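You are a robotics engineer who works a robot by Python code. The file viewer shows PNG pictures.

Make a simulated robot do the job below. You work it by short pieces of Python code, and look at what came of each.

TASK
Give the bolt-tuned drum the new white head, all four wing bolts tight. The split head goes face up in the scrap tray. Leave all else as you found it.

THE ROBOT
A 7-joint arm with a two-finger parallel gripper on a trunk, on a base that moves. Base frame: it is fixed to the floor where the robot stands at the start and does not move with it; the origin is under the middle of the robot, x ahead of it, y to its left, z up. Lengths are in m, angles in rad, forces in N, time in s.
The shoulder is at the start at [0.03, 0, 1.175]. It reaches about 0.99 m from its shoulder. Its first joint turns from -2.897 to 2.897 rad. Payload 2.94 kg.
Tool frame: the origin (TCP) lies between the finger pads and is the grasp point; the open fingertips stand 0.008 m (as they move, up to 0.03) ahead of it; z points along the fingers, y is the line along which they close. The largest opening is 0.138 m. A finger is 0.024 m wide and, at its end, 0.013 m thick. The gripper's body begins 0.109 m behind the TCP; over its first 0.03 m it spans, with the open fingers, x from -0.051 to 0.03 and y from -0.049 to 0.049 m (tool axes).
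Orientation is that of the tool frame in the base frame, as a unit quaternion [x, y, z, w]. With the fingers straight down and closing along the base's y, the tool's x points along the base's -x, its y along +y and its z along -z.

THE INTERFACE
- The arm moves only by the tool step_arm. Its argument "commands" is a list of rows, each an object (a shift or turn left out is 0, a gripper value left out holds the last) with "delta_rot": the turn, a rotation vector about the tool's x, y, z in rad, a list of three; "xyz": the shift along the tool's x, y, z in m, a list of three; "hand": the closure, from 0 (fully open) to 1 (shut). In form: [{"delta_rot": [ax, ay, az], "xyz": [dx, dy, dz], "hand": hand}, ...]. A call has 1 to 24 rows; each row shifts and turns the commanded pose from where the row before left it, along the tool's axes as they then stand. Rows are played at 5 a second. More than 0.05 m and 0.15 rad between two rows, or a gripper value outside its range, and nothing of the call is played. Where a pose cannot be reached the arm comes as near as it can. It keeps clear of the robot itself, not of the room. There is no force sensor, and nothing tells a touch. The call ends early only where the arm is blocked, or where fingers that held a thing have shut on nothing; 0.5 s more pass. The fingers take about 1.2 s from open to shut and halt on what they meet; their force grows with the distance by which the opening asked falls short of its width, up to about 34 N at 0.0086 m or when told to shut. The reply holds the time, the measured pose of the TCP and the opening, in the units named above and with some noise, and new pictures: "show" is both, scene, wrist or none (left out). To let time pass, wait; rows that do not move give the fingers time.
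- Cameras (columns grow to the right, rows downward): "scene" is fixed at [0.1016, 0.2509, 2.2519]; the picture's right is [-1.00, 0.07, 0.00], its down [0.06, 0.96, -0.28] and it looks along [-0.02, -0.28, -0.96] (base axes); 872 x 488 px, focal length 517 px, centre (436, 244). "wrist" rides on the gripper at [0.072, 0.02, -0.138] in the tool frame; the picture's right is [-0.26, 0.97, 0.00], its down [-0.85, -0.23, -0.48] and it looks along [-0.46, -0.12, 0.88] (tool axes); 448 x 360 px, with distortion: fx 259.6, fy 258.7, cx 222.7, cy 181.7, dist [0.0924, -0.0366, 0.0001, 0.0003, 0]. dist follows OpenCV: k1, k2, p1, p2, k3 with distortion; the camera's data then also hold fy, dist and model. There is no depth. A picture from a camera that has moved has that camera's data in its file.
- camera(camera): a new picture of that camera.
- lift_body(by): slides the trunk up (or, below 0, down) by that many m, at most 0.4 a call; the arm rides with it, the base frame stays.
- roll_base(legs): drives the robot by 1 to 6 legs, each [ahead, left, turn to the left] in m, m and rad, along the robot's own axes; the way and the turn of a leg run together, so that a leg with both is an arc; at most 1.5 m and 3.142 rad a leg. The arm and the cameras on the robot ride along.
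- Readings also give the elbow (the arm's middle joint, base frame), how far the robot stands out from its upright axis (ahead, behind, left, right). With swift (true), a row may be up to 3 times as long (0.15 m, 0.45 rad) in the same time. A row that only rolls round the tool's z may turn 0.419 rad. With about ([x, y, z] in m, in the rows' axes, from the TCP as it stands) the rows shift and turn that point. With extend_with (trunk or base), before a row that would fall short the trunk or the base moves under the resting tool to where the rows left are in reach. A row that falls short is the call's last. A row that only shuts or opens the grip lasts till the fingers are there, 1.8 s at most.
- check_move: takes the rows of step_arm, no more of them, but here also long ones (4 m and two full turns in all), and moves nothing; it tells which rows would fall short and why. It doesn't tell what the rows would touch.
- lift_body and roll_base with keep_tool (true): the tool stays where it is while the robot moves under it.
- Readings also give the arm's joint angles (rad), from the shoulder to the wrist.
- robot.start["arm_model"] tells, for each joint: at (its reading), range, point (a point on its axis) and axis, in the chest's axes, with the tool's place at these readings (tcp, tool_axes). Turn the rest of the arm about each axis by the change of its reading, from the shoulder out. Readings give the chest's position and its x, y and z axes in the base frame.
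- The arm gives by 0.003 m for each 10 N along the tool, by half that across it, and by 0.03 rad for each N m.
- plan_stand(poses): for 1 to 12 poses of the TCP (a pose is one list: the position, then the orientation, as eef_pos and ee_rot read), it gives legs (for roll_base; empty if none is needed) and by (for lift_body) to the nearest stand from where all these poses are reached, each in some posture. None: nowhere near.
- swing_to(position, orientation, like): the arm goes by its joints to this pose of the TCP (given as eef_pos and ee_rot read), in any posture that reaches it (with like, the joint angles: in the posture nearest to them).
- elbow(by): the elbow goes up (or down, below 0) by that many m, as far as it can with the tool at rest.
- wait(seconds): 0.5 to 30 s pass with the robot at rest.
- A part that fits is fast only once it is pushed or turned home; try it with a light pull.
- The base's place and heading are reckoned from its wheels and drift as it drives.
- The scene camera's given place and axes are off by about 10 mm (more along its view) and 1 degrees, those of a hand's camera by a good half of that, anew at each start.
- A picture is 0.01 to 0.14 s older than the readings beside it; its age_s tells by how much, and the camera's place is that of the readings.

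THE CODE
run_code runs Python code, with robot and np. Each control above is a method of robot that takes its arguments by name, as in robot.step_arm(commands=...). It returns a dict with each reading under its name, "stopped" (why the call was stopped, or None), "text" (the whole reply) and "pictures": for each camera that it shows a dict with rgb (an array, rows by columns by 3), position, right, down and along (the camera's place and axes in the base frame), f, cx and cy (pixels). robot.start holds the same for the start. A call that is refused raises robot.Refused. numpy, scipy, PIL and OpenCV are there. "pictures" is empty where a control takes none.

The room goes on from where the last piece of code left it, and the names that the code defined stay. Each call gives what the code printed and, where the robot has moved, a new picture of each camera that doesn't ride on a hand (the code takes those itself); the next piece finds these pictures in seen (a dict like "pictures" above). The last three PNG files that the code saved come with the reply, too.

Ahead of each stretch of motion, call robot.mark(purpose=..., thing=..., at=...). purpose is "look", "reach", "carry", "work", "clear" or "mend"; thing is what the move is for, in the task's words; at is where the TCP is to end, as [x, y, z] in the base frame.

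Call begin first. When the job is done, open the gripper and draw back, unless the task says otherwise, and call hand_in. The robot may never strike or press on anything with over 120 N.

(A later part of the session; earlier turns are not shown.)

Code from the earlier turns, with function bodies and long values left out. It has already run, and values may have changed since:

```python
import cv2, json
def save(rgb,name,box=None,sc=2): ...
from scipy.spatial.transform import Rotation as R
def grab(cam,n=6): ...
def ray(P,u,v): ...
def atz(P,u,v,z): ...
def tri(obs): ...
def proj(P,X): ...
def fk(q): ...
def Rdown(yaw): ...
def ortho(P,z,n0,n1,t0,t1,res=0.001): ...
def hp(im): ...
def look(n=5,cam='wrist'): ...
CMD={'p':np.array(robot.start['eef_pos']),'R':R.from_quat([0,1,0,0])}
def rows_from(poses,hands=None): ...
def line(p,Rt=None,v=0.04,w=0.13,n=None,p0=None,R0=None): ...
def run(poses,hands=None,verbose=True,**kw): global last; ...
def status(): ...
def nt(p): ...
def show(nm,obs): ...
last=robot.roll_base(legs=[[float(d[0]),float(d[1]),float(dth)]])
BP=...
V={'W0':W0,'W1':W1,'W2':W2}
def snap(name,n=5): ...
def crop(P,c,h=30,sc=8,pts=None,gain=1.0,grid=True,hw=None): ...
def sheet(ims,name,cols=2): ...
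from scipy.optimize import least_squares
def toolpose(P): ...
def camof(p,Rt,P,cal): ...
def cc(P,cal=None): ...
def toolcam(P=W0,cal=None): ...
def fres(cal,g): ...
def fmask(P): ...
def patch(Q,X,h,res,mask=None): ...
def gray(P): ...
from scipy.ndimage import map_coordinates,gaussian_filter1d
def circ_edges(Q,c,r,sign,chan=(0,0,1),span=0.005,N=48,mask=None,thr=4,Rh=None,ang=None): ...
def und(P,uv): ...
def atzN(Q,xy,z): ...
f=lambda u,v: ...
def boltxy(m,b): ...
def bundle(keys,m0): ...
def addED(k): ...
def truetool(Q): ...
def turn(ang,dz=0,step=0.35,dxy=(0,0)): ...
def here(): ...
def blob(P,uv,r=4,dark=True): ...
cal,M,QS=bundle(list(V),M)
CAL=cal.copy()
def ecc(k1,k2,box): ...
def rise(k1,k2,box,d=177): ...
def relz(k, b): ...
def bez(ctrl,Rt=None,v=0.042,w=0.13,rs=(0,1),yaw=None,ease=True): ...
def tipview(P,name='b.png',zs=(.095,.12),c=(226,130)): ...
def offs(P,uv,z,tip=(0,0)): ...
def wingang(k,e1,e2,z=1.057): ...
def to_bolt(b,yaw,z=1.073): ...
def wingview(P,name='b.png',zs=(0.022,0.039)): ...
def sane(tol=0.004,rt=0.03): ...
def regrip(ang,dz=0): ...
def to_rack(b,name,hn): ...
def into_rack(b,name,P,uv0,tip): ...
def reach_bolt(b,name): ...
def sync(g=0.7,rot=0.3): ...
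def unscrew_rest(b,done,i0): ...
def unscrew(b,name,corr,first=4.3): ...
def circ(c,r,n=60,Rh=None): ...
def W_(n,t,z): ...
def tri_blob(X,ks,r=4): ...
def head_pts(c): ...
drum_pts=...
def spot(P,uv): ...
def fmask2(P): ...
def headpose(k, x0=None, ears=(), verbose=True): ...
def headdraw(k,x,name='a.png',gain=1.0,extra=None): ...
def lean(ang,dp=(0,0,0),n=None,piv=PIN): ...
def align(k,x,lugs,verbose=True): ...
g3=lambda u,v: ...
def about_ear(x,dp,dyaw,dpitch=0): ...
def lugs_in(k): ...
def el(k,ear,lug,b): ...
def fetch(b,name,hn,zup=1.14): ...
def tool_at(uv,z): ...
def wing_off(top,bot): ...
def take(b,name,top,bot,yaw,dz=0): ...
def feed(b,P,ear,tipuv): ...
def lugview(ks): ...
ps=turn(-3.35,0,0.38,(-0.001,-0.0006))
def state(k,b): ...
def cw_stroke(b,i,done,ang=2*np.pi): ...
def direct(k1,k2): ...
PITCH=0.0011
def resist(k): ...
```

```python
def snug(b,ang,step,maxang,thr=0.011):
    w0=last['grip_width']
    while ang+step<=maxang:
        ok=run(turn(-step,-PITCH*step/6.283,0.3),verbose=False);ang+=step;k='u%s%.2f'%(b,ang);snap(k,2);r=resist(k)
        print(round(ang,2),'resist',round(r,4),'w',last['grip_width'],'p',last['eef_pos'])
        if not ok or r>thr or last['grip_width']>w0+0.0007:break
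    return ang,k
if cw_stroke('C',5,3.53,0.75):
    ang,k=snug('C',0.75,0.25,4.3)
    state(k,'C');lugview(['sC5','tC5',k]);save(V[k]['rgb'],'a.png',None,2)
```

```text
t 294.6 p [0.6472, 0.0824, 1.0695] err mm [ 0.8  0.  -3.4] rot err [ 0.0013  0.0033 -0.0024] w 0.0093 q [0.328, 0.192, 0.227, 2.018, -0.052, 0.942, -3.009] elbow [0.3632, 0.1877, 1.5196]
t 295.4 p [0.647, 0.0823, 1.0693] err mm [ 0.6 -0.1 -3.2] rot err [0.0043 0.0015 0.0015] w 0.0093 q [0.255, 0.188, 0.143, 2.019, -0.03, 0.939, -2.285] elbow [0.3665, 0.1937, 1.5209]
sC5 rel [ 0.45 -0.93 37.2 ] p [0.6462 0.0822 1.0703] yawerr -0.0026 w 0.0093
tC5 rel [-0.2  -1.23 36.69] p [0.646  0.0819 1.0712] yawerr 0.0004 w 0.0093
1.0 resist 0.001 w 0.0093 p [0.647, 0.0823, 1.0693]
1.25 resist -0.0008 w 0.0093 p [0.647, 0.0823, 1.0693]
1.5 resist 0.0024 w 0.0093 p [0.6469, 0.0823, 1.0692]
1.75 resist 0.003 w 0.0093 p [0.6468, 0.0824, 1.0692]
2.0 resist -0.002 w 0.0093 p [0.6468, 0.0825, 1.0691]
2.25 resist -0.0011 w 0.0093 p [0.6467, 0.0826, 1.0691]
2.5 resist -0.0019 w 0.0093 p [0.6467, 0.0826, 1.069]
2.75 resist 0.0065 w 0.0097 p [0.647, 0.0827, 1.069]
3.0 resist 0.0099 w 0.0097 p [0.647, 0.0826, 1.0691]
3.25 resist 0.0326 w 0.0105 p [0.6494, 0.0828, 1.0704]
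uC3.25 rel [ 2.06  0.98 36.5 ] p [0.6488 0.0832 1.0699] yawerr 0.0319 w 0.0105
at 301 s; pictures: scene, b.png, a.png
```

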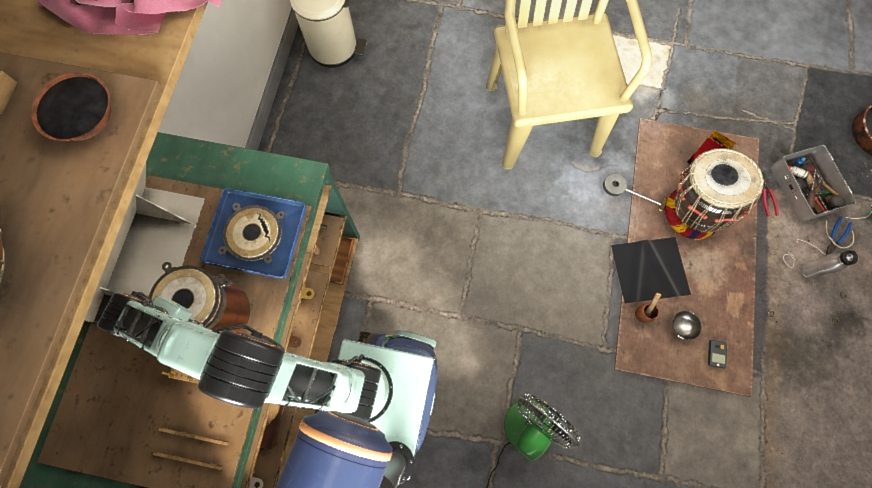

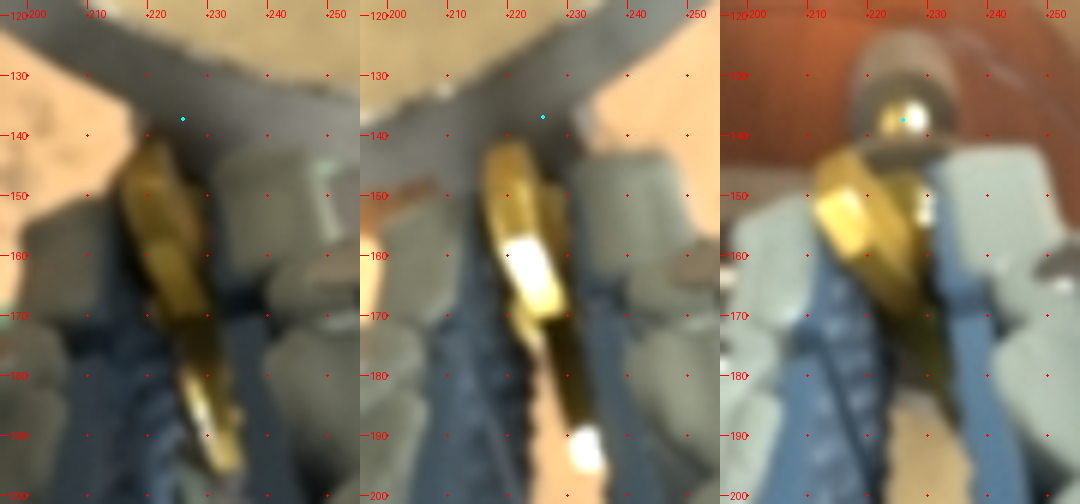

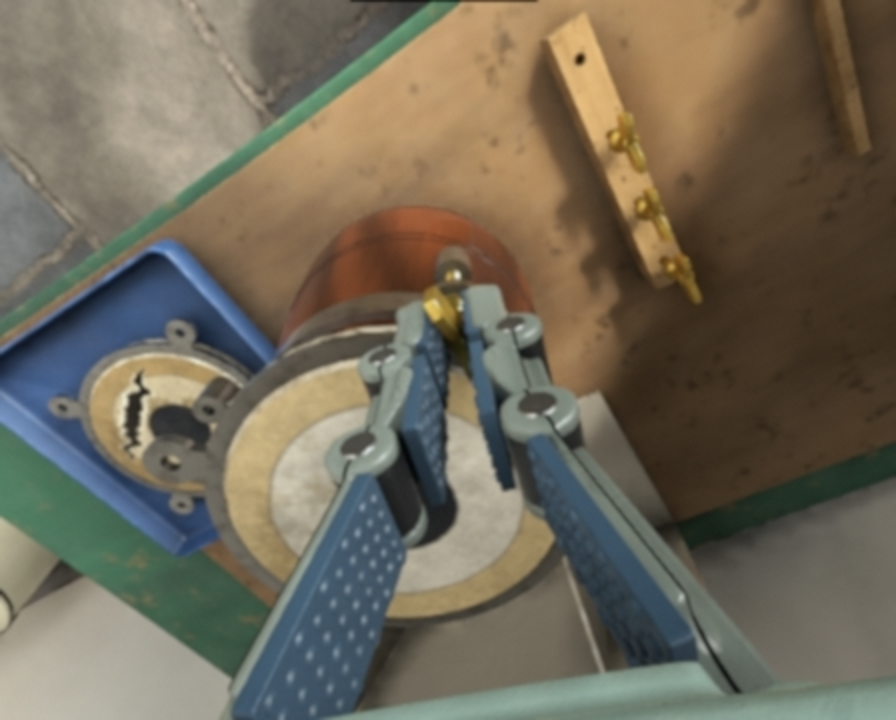

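```python
def release(b,name):
    robot.mark(purpose='clear',thing=name,at=[*map(float,BP[b]),1.12])
    run(here(),[0.72]);P=snap('r'+b);sync()
    sheet([crop(P,(224,180),180,3,proj(cc(P),drum_pts()),hw=224,grid=False)],'a.png',1);wingview(P,'c.png');return P
def skin_centre(k):
    Q=cc(k);c=M[:3].copy();m=fmask(dict(V[k],w=0.05)) if V[k]['w']>0.03 else fmask(V[k])
    if V[k]['w']>0.03:m=np.minimum(m,fmask2(dict(V[k],w=0.03)))
    for span in(0.009,0.004):
        E=[circ_edges(Q,c,M[3],1,mask=m,thr=20,N=100,span=span),circ_edges(Q,c,M[4],-1,mask=m,thr=6,N=160,span=span)]
        Y=[atzN(Q,und(V[k],e),M[2])[:,:2] if len(e) else np.zeros((0,2)) for e in E]
        o=least_squares(lambda x:np.r_[np.linalg.norm(Y[0]-x,axis=1)-M[3],np.linalg.norm(Y[1]-x,axis=1)-M[4]]/0.0005,c[:2],loss='cauchy');c[:2]=o.x
    return np.round((c[:2]-M[:2])*1e3,1)
P=release('C','first wing bolt')
for k in('hC','jC','lC','tC4','uC2.50','uC2.75','uC3.00','uC3.25','rC'):print(k,skin_centre(k))
lugview(['uC2.50','uC2.75','uC3.00','uC3.25'])
```

```text
t 302.4 p [0.6467, 0.0826, 1.0703] err mm [ 0.3  0.2 -1.7] rot err [-0.0028 -0.0038  0.0041] w 0.0388 q [0.007, 0.183, -0.126, 2.026, 0.026, 0.932, 0.162] elbow [0.3689, 0.2101, 1.5213]
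hC [-1.7 -0.3]
jC [-1.2  1.5]
lC [-2.2 -0.3]
tC4 [ 0.1 -0.8]
uC2.50 [-0.1  0.3]
uC2.75 [-2.5  1.3]
uC3.00 [-0.8  2.3]
uC3.25 [-1.3 -0.2]
rC [-1.4  1. ]
at 302 s; pictures: scene, a.png, c.png, b.png
```

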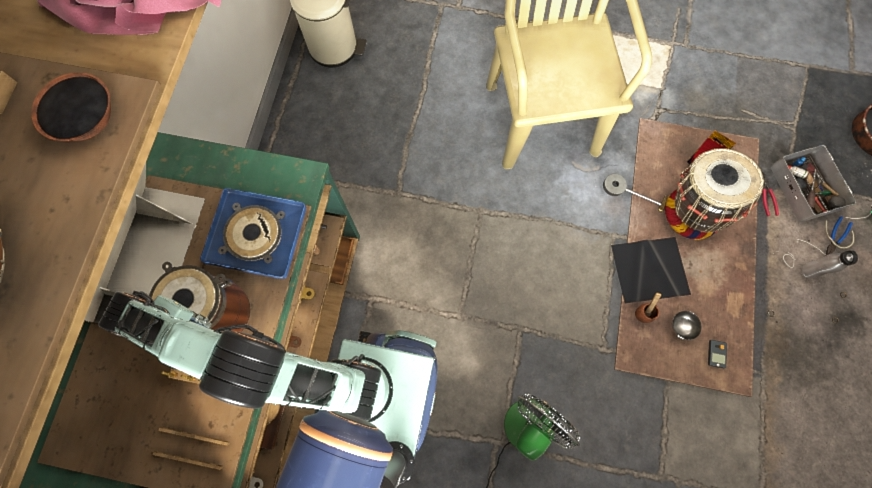

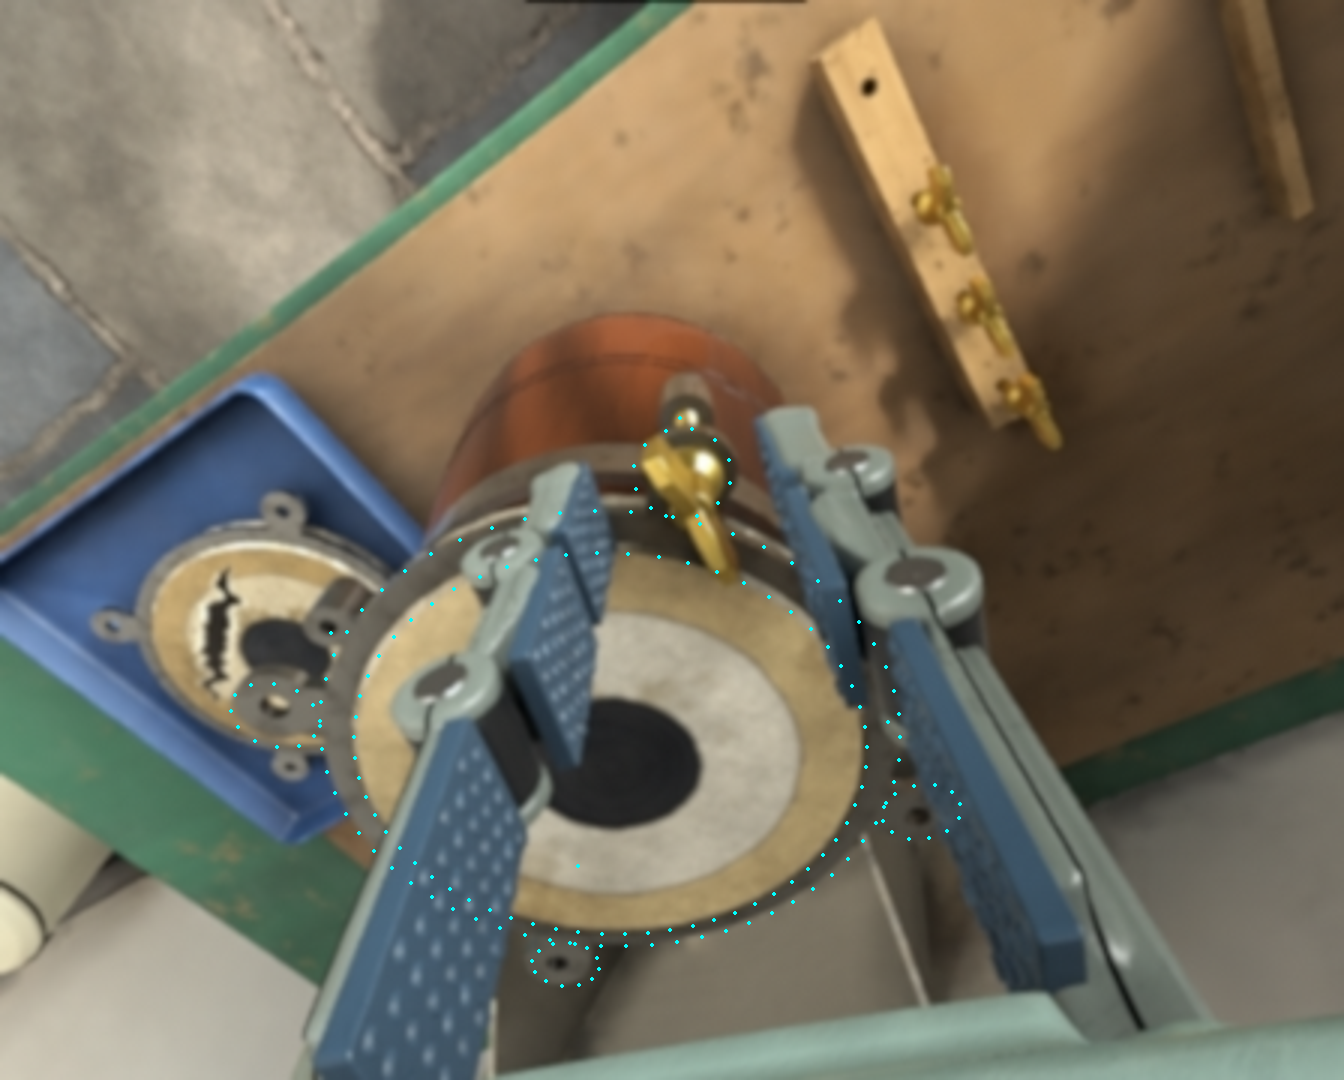

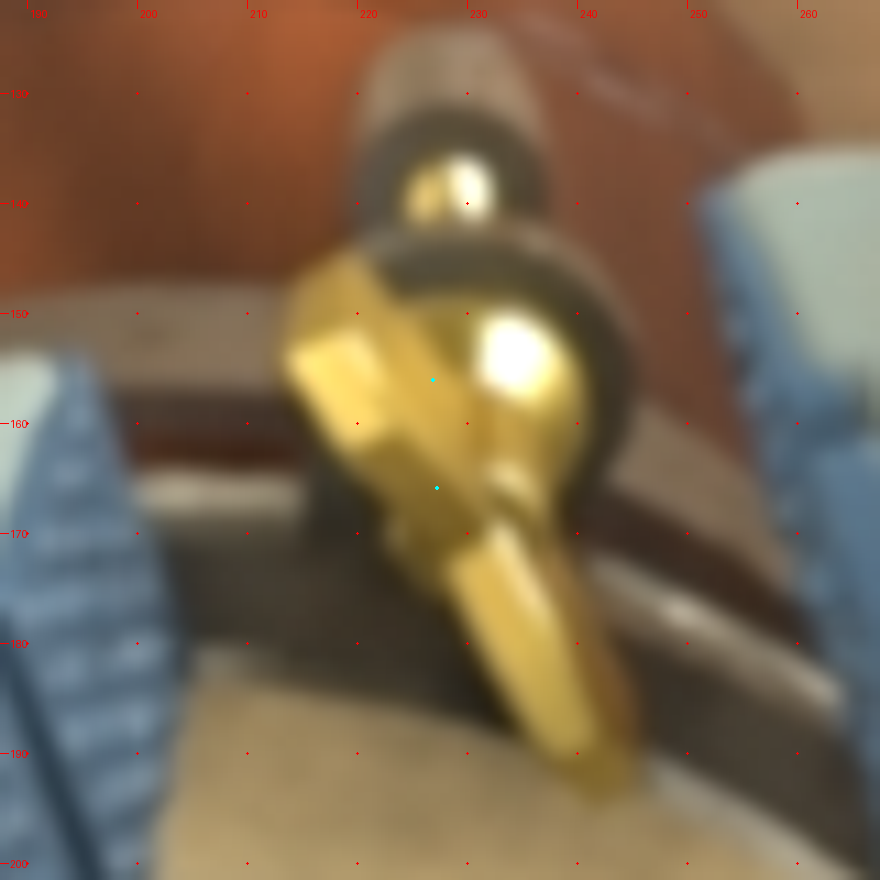

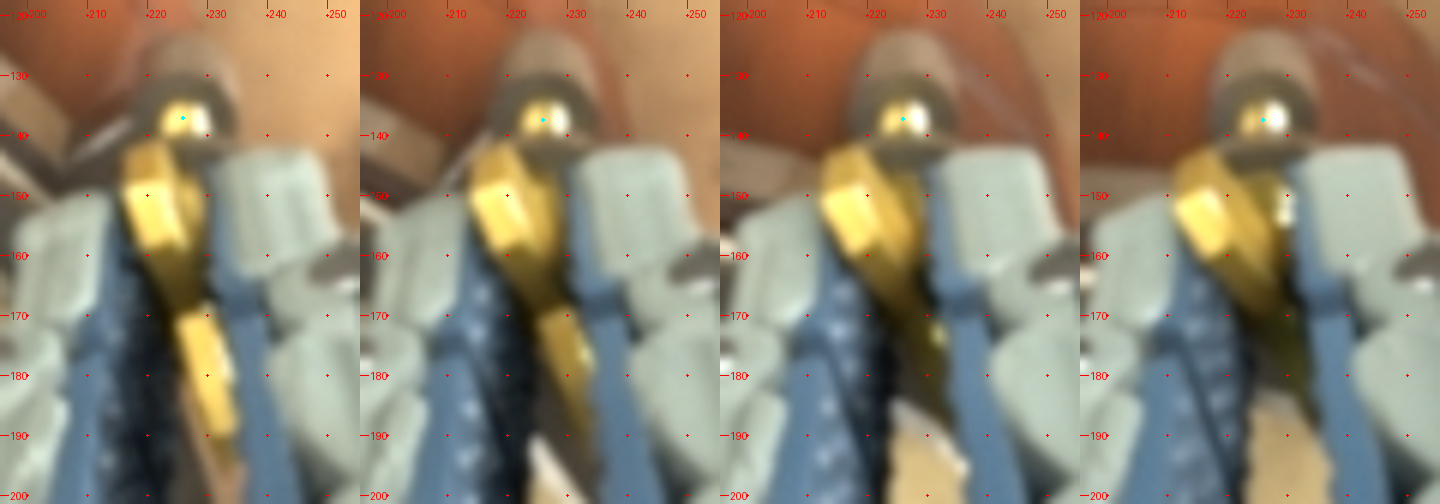

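```python
def update_drum(k,obs):
    Q=cc(k);bs=list(obs);A=np.array([BP[b] for b in bs]);B_=np.array([atz(Q,*obs[b],1.031)[:2] for b in bs])
    def tf(x,p): return (R.from_euler('z',x[2]).apply(np.c_[p-M[:2],np.zeros(len(p))])[:,:2]+M[:2]+x[:2])
    o=least_squares(lambda x:(tf(x,A)-B_).ravel(),np.zeros(3));print('shift mm',o.x[:2]*1e3,'deg',np.degrees(o.x[2]),'res',np.round(o.fun*1e3,1))
    for b in BP:BP[b]=tf(o.x,BP[b][None])[0]
    M[:2]+=o.x[:2];M[5]+=o.x[2]
update_drum('rC',dict(B=g3(274,706),A=g3(559,964),D=g3(921,817),C=(229.7,157.5)))
def wingyaw(k,e1,e2): a=atz(cc(k),*e1,1.058);b=atz(cc(k),*e2,1.058);return np.arctan2(*(b-a)[1::-1])
print(wingyaw('rC',(217.5,153),(239,189.5)),wingyaw('lC',(220,147),(232.5,188)),M[5])
ps=fetch('A','second wing bolt','h3',1.12)
```

```text
shift mm [-0.3593  0.5133] deg -1.4829547542448644 res [ 0.5 -0.4 -0.4  0.5 -0.6 -0.3  0.4  0.2]
-0.367267027071961 -0.27291811402488103 -0.30513443975584564
t 305.1 p [0.7487, 0.1695, 0.8855] err mm [-0.8 -0.8 -0.5] rot err [0.0025 0.0037 0.003 ] w 0.0341 q [-0.122, 0.691, 0.014, 1.866, -0.016, 0.588, 0.141] elbow [0.5323, 0.2017, 1.4331]
[0.7476 0.1691 0.8854]
at 305 s; pictures: scene, b.png
```

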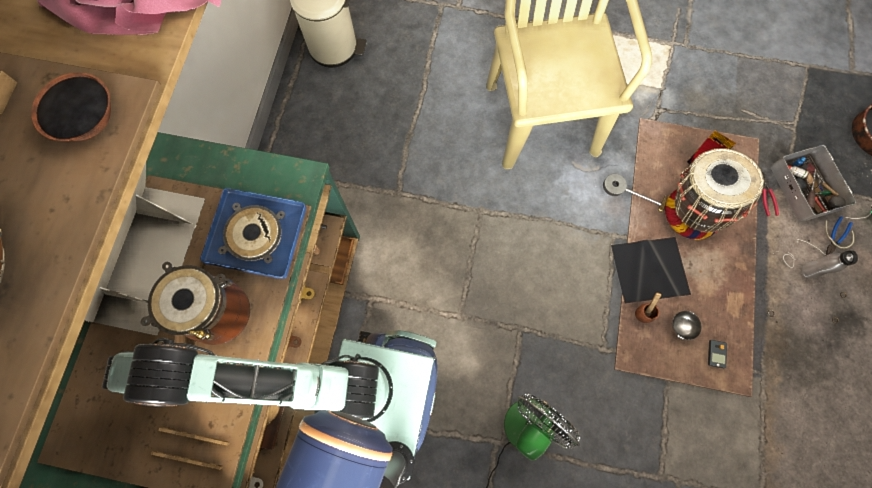

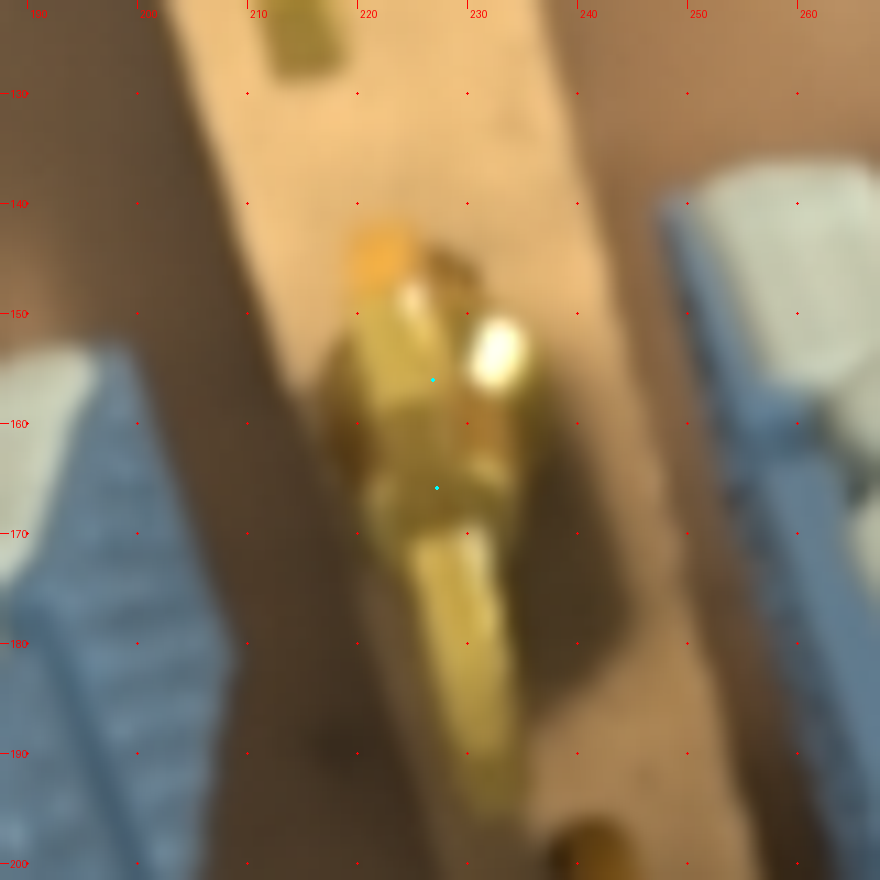

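```python
P=take('A','second wing bolt',(222.3,142),(232.5,196),-0.28,0.0005)
```

```text
[-1.704   0.5255  0.    ]
t 306.0 p [0.75, 0.17, 0.8858] err mm [-0.3  0.4 -0.5] rot err [0.0023 0.0024 0.0022] w 0.0092 q [-0.122, 0.691, 0.014, 1.862, -0.016, 0.592, 0.141] elbow [0.5296, 0.2002, 1.4308]
t 309.9 p [0.7399, -0.0899, 1.1512] err mm [-0.1 -0.7 -0.8] rot err [0.0025 0.0037 0.003 ] w 0.0092 q [0.279, 0.564, -0.094, 1.215, 0.051, 1.37, -0.377] elbow [0.4641, 0.1178, 1.4605]
[ 0.7388 -0.0903  1.1516] [0.0031 0.0058 0.0007]
at 310 s; pictures: scene, b.png, a.png
```

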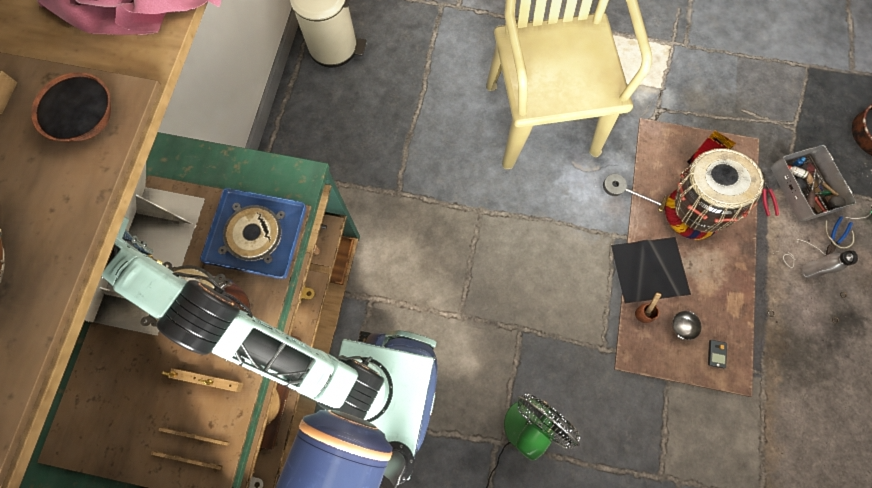

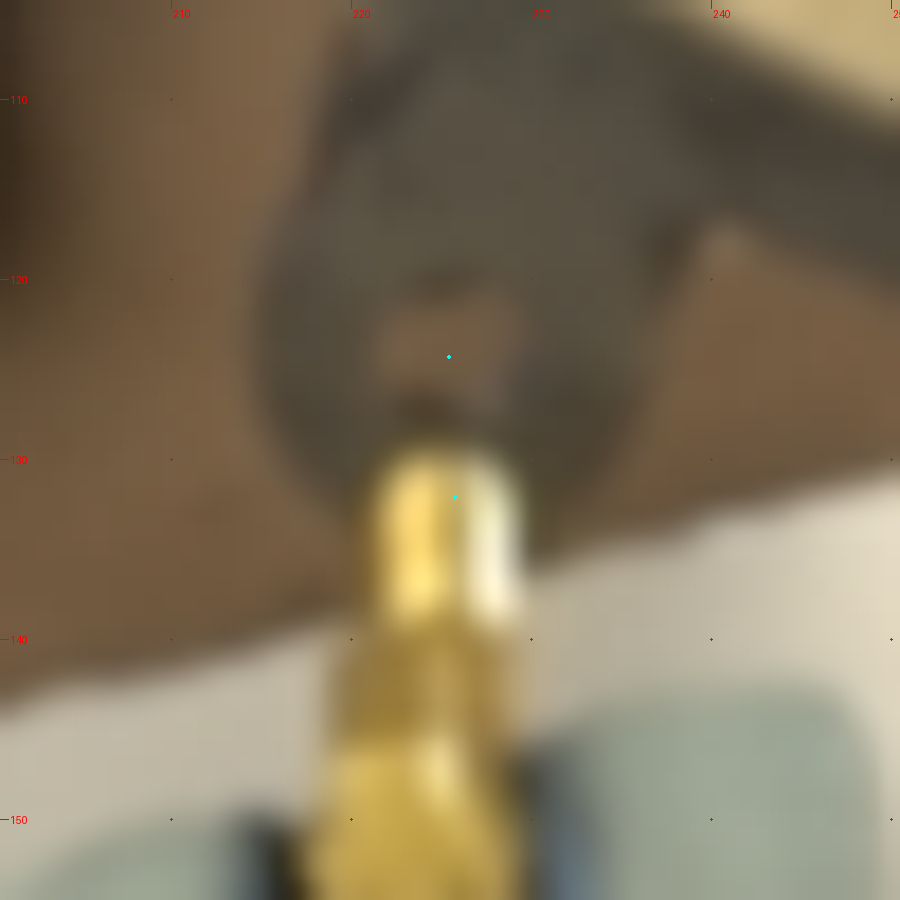

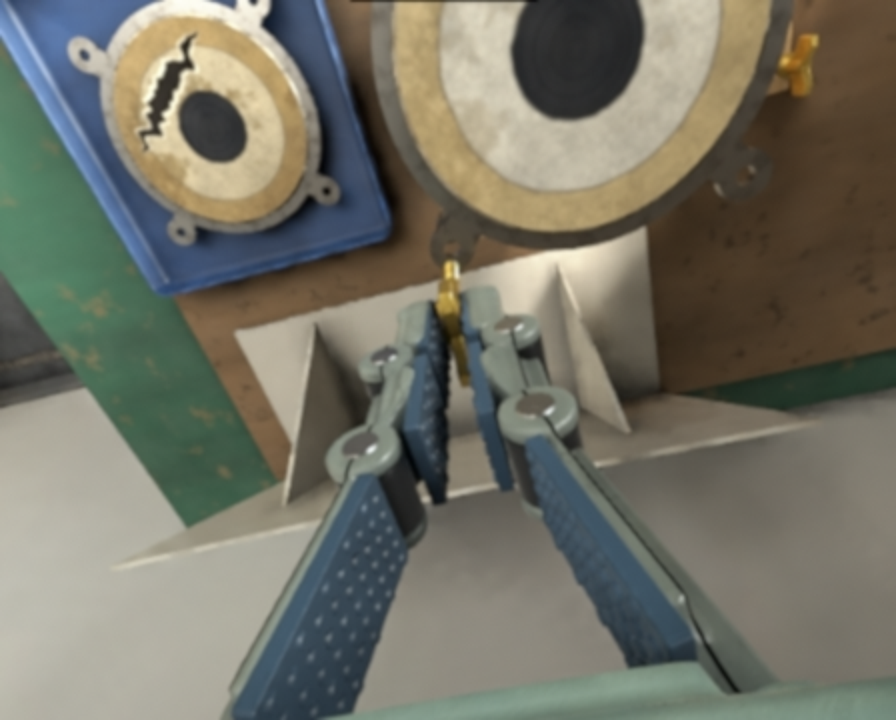

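```python
def feed(b,P,ear,tipuv):
    tp=tool_at(tipuv,0.095)[:2];d=offs(P,ear,1.031,tp);print(tp*1e3,d*1e3)
    e=0.5*((toolpose(P)[1]*Rdown(-0.28).inv()).as_rotvec()+(P['R']*Rdown(-0.28).inv()).as_rotvec());Rn=R.from_rotvec([-0.7*e[0],-0.7*e[1],0])*CMD['R']
    p1=CMD['p']+[d[0],d[1],-0.012]+CMD['R'].apply([0,0,.11])-Rn.apply([0,0,.11])
    run([(p1,Rn)]+line([*p1[:2],1.119],p0=p1,R0=Rn,v=0.006));P=snap('i'+b)
    if last['eef_pos'][2]>CMD['p'][2]+0.003: print('blocked');tipview(P);return
    p2=np.r_[p1[:2],1.091]
    run(line(p2,v=0.01)+line([*p1[:2],1.0755],p0=p2,v=0.004));P=snap('l'+b);state('l'+b,b)
    lugview(['h'+b,'i'+b,'l'+b]);return P
P=feed('A',P,(225.5,123.8),(225.2,132.8))
```

```text
[-0.4755 -0.6828] [ -0.6705   1.0981 -25.61  ]
t 311.1 p [0.7401, -0.0885, 1.1173] err mm [ 1.6  0.  -1.7] rot err [ 0.0006 -0.0021  0.0005] w 0.0092 q [0.278, 0.567, -0.091, 1.302, 0.054, 1.271, -0.377] elbow [0.464, 0.1206, 1.4593]
t 312.7 p [0.7411, -0.0886, 1.0864] err mm [ 2.6 -0.1 10.9] rot err [-0.0048 -0.0114 -0.0015] w 0.0092 q [0.278, 0.592, -0.089, 1.361, 0.058, 1.178, -0.379] elbow [0.4713, 0.1188, 1.4536]
lA rel [ 0.66  2.12 51.81] p [ 0.7396 -0.087   1.0867] yawerr 0.0023 w 0.0092
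at 313 s; pictures: scene, b.png
```

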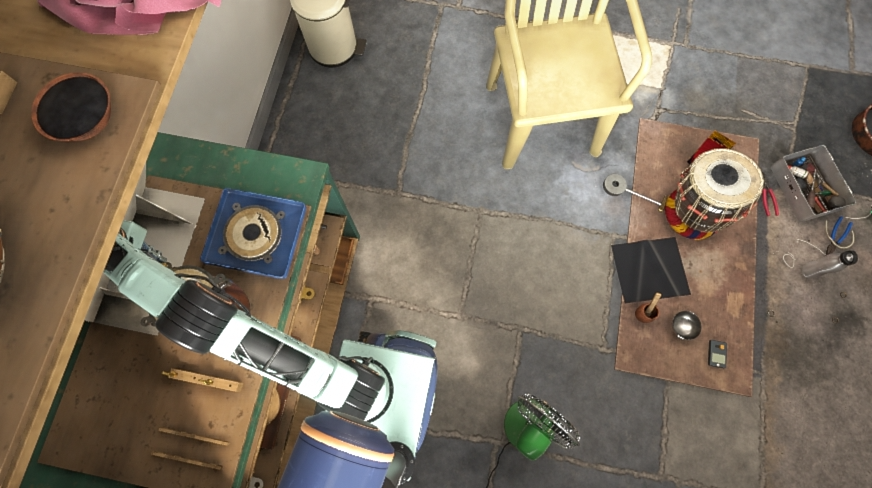

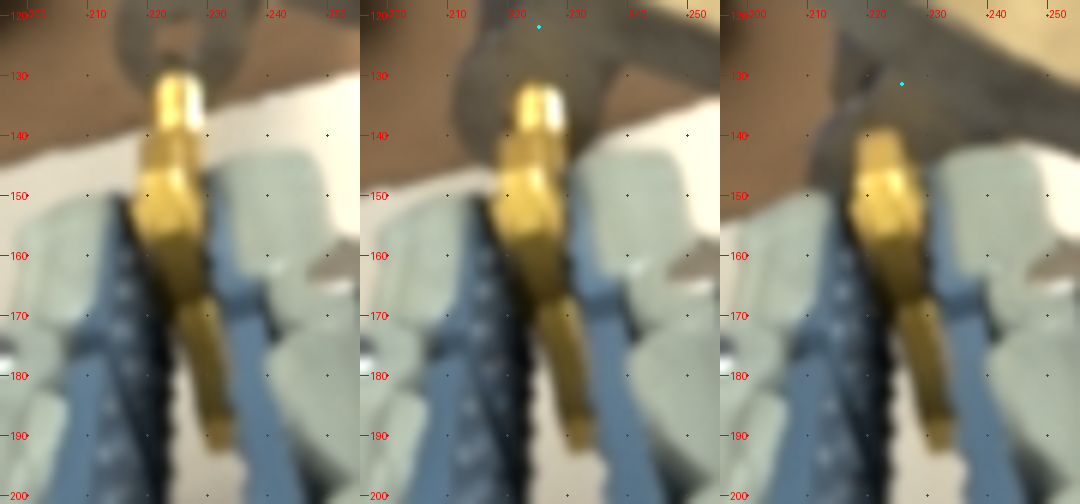

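```python
robot.mark(purpose='mend',thing='second wing bolt',at=[*map(float,BP['A']),1.077])
run(line([*CMD['p'][:2],1.091],v=0.008));P=snap('mA',10);state('mA','A');state('iA','A');state('hA','A')
def ov(k,b,g=2.0):
    Q=cc(k);p,Rt=toolpose(V[k]);tip=p+Rt.apply([-0.0003,-0.0006,0.095])
    return crop(V[k],(226,135),25,13,proj(Q,np.vstack([circ([*tip[:2],1.031],0.0113,16),circ([*tip[:2],0.99],0.008,10)])),gain=g)
sheet([ov('iA','A'),ov('mA','A')],'b.png',2)
```

```text
t 313.5 p [0.7405, -0.0893, 1.0899] err mm [ 2.  -0.8 -1.1] rot err [ 0.0006 -0.0021  0.0005] w 0.0092 q [0.279, 0.586, -0.089, 1.351, 0.056, 1.203, -0.38] elbow [0.4707, 0.1179, 1.4558]
mA rel [-0.22  1.8  56.05] p [ 0.7389 -0.0886  1.0909] yawerr 0.0006 w 0.0092
iA rel [ 0.44  2.   83.6 ] p [ 0.7387 -0.0884  1.118 ] yawerr 0.0004 w 0.0092
hA rel [  0.87  -0.78 116.83] p [ 0.7388 -0.0903  1.1516] yawerr 0.0007 w 0.0092
at 314 s; pictures: scene, b.png
```

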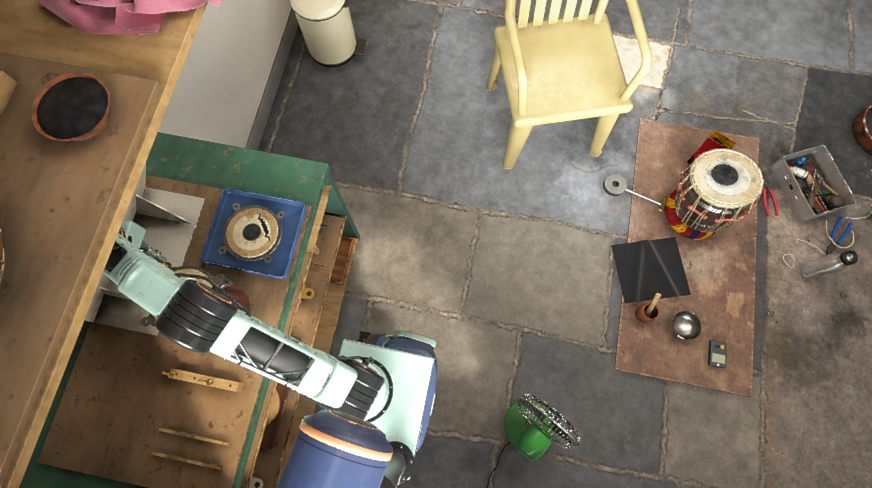

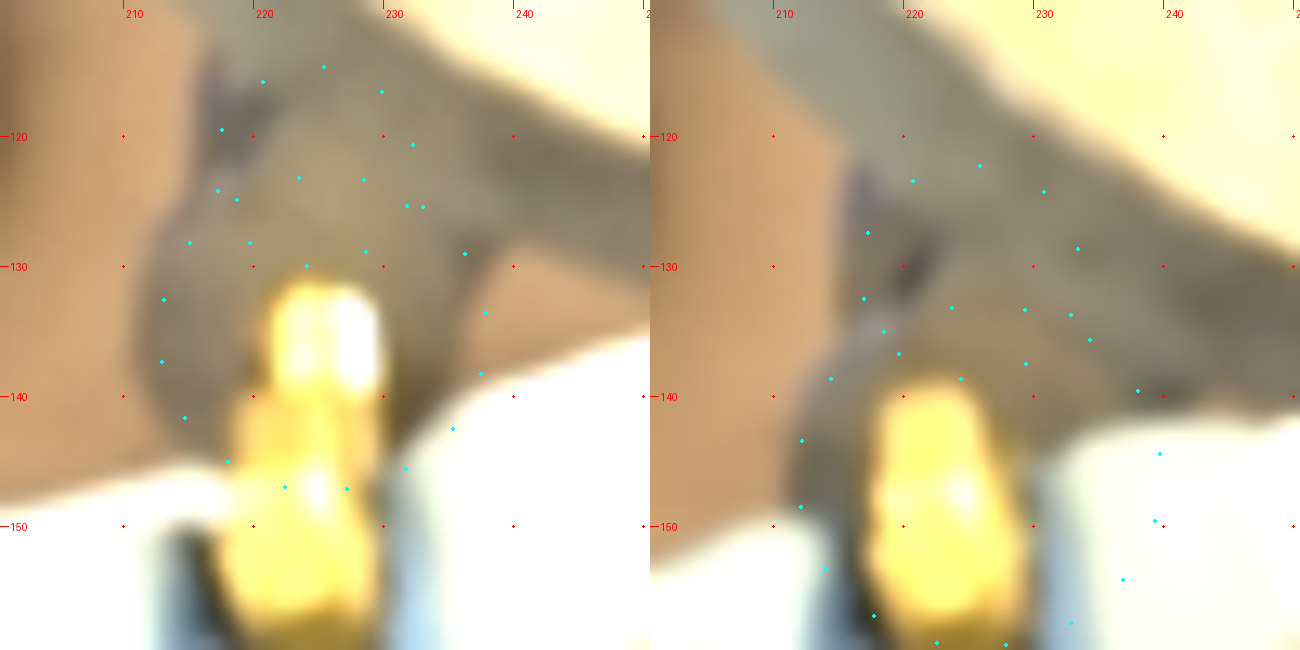

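```python
def seat(b,dx,dy):
    p1=CMD['p']+CMD['R'].apply([dx,dy,0.001])
    run([(p1,CMD['R'])]+line([*p1[:2],1.082],p0=p1,v=0.003));P=snap('k'+b);z=(toolpose(P)[0][2]+last['eef_pos'][2])/2;print(z)
    if z<1.0838:
        run(line([*p1[:2],1.0755-(z-1.082)],v=0.003));P=snap('l'+b);state('l'+b,b);lugview(['k'+b,'l'+b]);return True
    sheet([ov('k'+b,b)],'b.png',1);return False
print(seat('A',-0.0002,-0.0019))
```

```text
t 314.6 p [0.739, -0.0907, 1.0807] err mm [ 0.8 -0.3 -1.3] rot err [ 0.0006 -0.0021  0.0005] w 0.0092 q [0.281, 0.597, -0.089, 1.361, 0.056, 1.182, -0.382] elbow [0.4722, 0.1132, 1.4553]
1.0815642348697763
t 315.4 p [0.7391, -0.0908, 1.0771] err mm [ 0.9 -0.4  1.2] rot err [-0.0039 -0.0055  0.0005] w 0.0092 q [0.281, 0.599, -0.089, 1.37, 0.056, 1.168, -0.382] elbow [0.4722, 0.1132, 1.4553]
lA rel [-0.62 -0.42 42.98] p [ 0.7391 -0.09    1.0784] yawerr 0.0004 w 0.0092
True
at 315 s; pictures: scene, b.png
```

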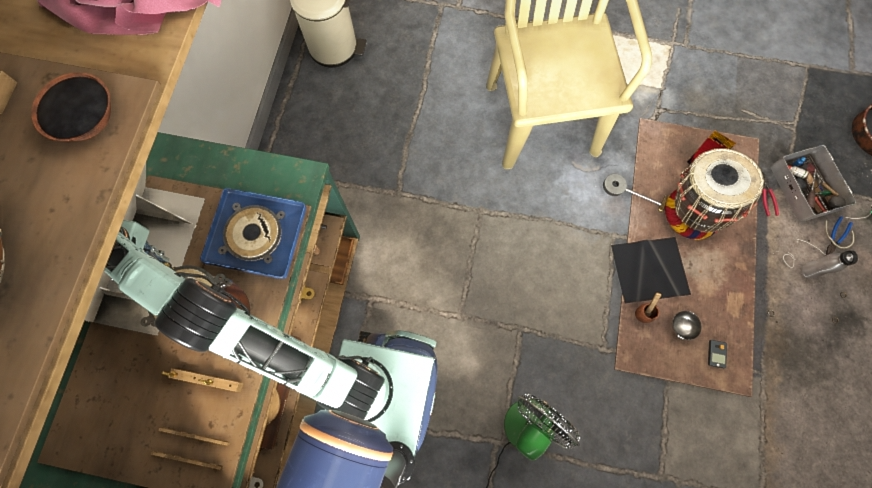

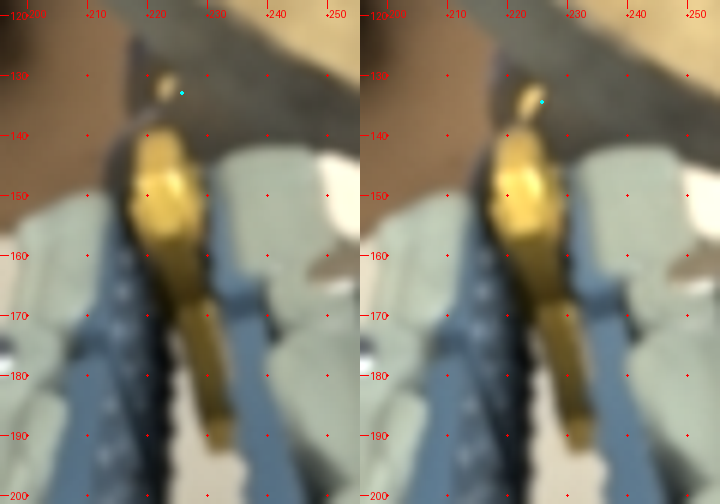

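```python
def snug2(b,ang,maxang):
    w0=last['grip_width'];step=0.28
    while ang+step<=maxang:
        ok=run(turn(-step,-PITCH*step/6.283,0.3),verbose=False);ang+=step;k='u%s%.2f'%(b,ang);snap(k,3);r=resist(k)
        print('over 4 turns',round(ang-8*np.pi,2),'resist',round(r,4),'w',last['grip_width'],'p',last['eef_pos'])
        if not ok or r>0.021 or last['grip_width']>w0+0.002:break
        if r>0.008 and last['grip_width']>w0+0.0002: step=0.15
        elif ang>8*np.pi-0.1: step=0.2
    return k
def tighten(b,name,first,margin=0.8):
    robot.mark(purpose='work',thing=name,at=[*map(float,BP[b]),1.072])
    t=robot.check_move(commands=[{'delta_rot':[0,0,first/2]}]*2+[{'delta_rot':[0,0,-2*np.pi/3]}]*3)['text']
    if 'every row' not in t:print(t);return
    if not(run(turn(-first,0,0.38)) and sane()):return
    done=first/6.283
    for i in(2,3,4):
        if not cw_stroke(b,i,done):return
        done+=1
        if resist('t'+b+str(i))>0.012:print('early resistance');return
    a=2*np.pi-first-margin
    if not cw_stroke(b,5,done,a):return
    print(resist('t'+b+'5'))
    k=snug2(b,8*np.pi-margin,8*np.pi+1.3);lugview(['s'+b+'5','t'+b+'5',k]);return k
k=tighten('A','second wing bolt',3.55)
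```

```text
t 317.9 p [0.7397, -0.0921, 1.0775] err mm [ 1.5 -1.7  1.6] rot err [-0.0004 -0.0082  0.0001] w 0.0092 q [-0.161, 0.733, -0.822, 1.374, 0.546, 1.255, 2.852] elbow [0.5305, 0.1858, 1.4266]
t 323.2 p [0.7391, -0.0896, 1.0741] err mm [ 0.   1.8 -2.1] rot err [-0.0021 -0.0012  0.0026] w 0.0092 q [0.644, 0.644, 0.48, 1.372, -0.302, 1.194, -2.878] elbow [0.4328, 0.0601, 1.4422]
t 326.8 p [0.7381, -0.0911, 1.0729] err mm [-1.   0.3 -1.9] rot err [ 0.0017 -0.0025 -0.0063] w 0.0092 q [-0.161, 0.74, -0.822, 1.372, 0.548, 1.258, 2.855] elbow [0.5345, 0.1837, 1.4239]
sA2 rel [ 0.04 -1.11 42.  ] p [ 0.7397 -0.0908  1.0761] yawerr 0.0012 w 0.0092
tA2 rel [ 0.1  -1.39 41.3 ] p [ 0.7385 -0.0914  1.0739] yawerr -0.0053 w 0.0092
sink [ 1.46 -3.64  7.89]
t 332.2 p [0.7386, -0.0914, 1.0754] err mm [-0.  -0.1  0.3] rot err [ 0.0036 -0.0032 -0.0018] w 0.0092 q [0.646, 0.646, 0.48, 1.37, -0.302, 1.196, -2.876] elbow [0.4335, 0.0568, 1.4428]
t 335.8 p [0.7395, -0.09, 1.0742] err mm [0.9 1.3 0.5] rot err [-0.0028 -0.0031 -0.0082] w 0.0092 q [-0.162, 0.738, -0.822, 1.374, 0.546, 1.255, 2.859] elbow [0.5329, 0.1827, 1.4263]
sA3 rel [ 0.25 -1.31 41.52] p [ 0.7392 -0.0903  1.0755] yawerr 0.0004 w 0.0092
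tA3 rel [ 0.75 -1.86 41.67] p [ 0.7395 -0.0913  1.0747] yawerr -0.0058 w 0.0092
sink [ 0.97 -2.52  5.45]
t 341.0 p [0.7395, -0.0901, 1.0728] err mm [ 0.3  0.8 -1.2] rot err [-0.0021 -0.0012 -0.0018] w 0.0092 q [0.651, 0.651, 0.49, 1.372, -0.312, 1.196, -2.869] elbow [0.4346, 0.0579, 1.4426]
t 344.6 p [0.7403, -0.0914, 1.0727] err mm [ 1.1 -0.5  0.1] rot err [-0.004  -0.0005 -0.0018] w 0.0092 q [-0.159, 0.738, -0.817, 1.377, 0.543, 1.25, 2.855] elbow [0.5303, 0.1806, 1.424]
sA4 rel [-0.13 -1.03 40.12] p [ 0.7384 -0.0906  1.0734] yawerr -0.0002 w 0.0092
tA4 rel [ 0.22 -1.45 39.96] p [ 0.7386 -0.0909  1.0727] yawerr -0.0016 w 0.0092
sink [-0.48 -0.11  0.12]
t 350.0 p [0.7405, -0.0915, 1.0723] err mm [ 1.2 -0.5 -0.6] rot err [-0.0028 -0.0031  0.0007] w 0.0092 q [0.658, 0.651, 0.501, 1.377, -0.321, 1.189, -2.864] elbow [0.4326, 0.0535, 1.4409]
t 351.5 p [0.7397, -0.0905, 1.0701] err mm [ 0.4  0.5 -2.1] rot err [-0.0007 -0.0069 -0.0068] w 0.0092 q [0.401, 0.604, 0.094, 1.379, -0.056, 1.154, -1.101] elbow [0.4624, 0.0986, 1.4511]
sA5 rel [ 0.54 -1.76 39.81] p [ 0.7388 -0.0911  1.0723] yawerr 0.0008 w 0.0092
tA5 rel [ 0.19 -0.52 37.61] p [ 0.7384 -0.0899  1.0725] yawerr -0.0052 w 0.0092
-0.005989539081680229
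over 4 turns -0.52 resist -0.002 w 0.0092 p [0.7397, -0.0906, 1.0701]
over 4 turns -0.24 resist -0.0009 w 0.0092 p [0.7396, -0.0907, 1.0701]
over 4 turns 0.04 resist 0.0044 w 0.0095 p [0.7395, -0.0907, 1.07]
over 4 turns 0.24 resist 0.0068 w 0.0095 p [0.7395, -0.0908, 1.07]
over 4 turns 0.44 resist 0.0312 w 0.0117 p [0.7361, -0.0902, 1.0713]
at 354 s; pictures: scene, b.png
```

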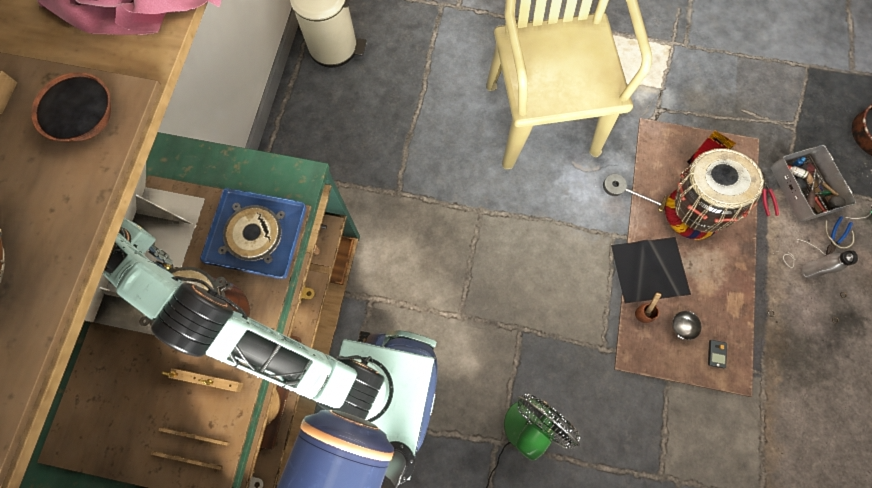

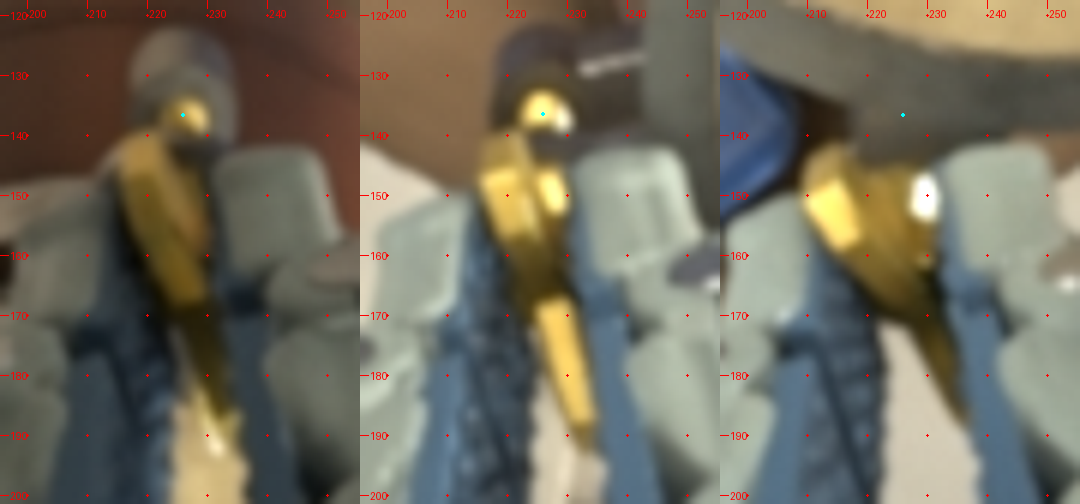

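```python
P=release('A','second wing bolt');print(skin_centre('rA'),skin_centre('lA'))
```

```text
t 355.2 p [0.7407, -0.0894, 1.0721] err mm [1.4 1.6 0.1] rot err [ 0.0053 -0.004  -0.0044] w 0.0386 q [0.234, 0.611, -0.161, 1.374, 0.106, 1.164, 0.03] elbow [0.4768, 0.1196, 1.4508]
[-0.7  1.1] [ 0.4 -0. ]
at 355 s; pictures: scene, a.png, c.png
```

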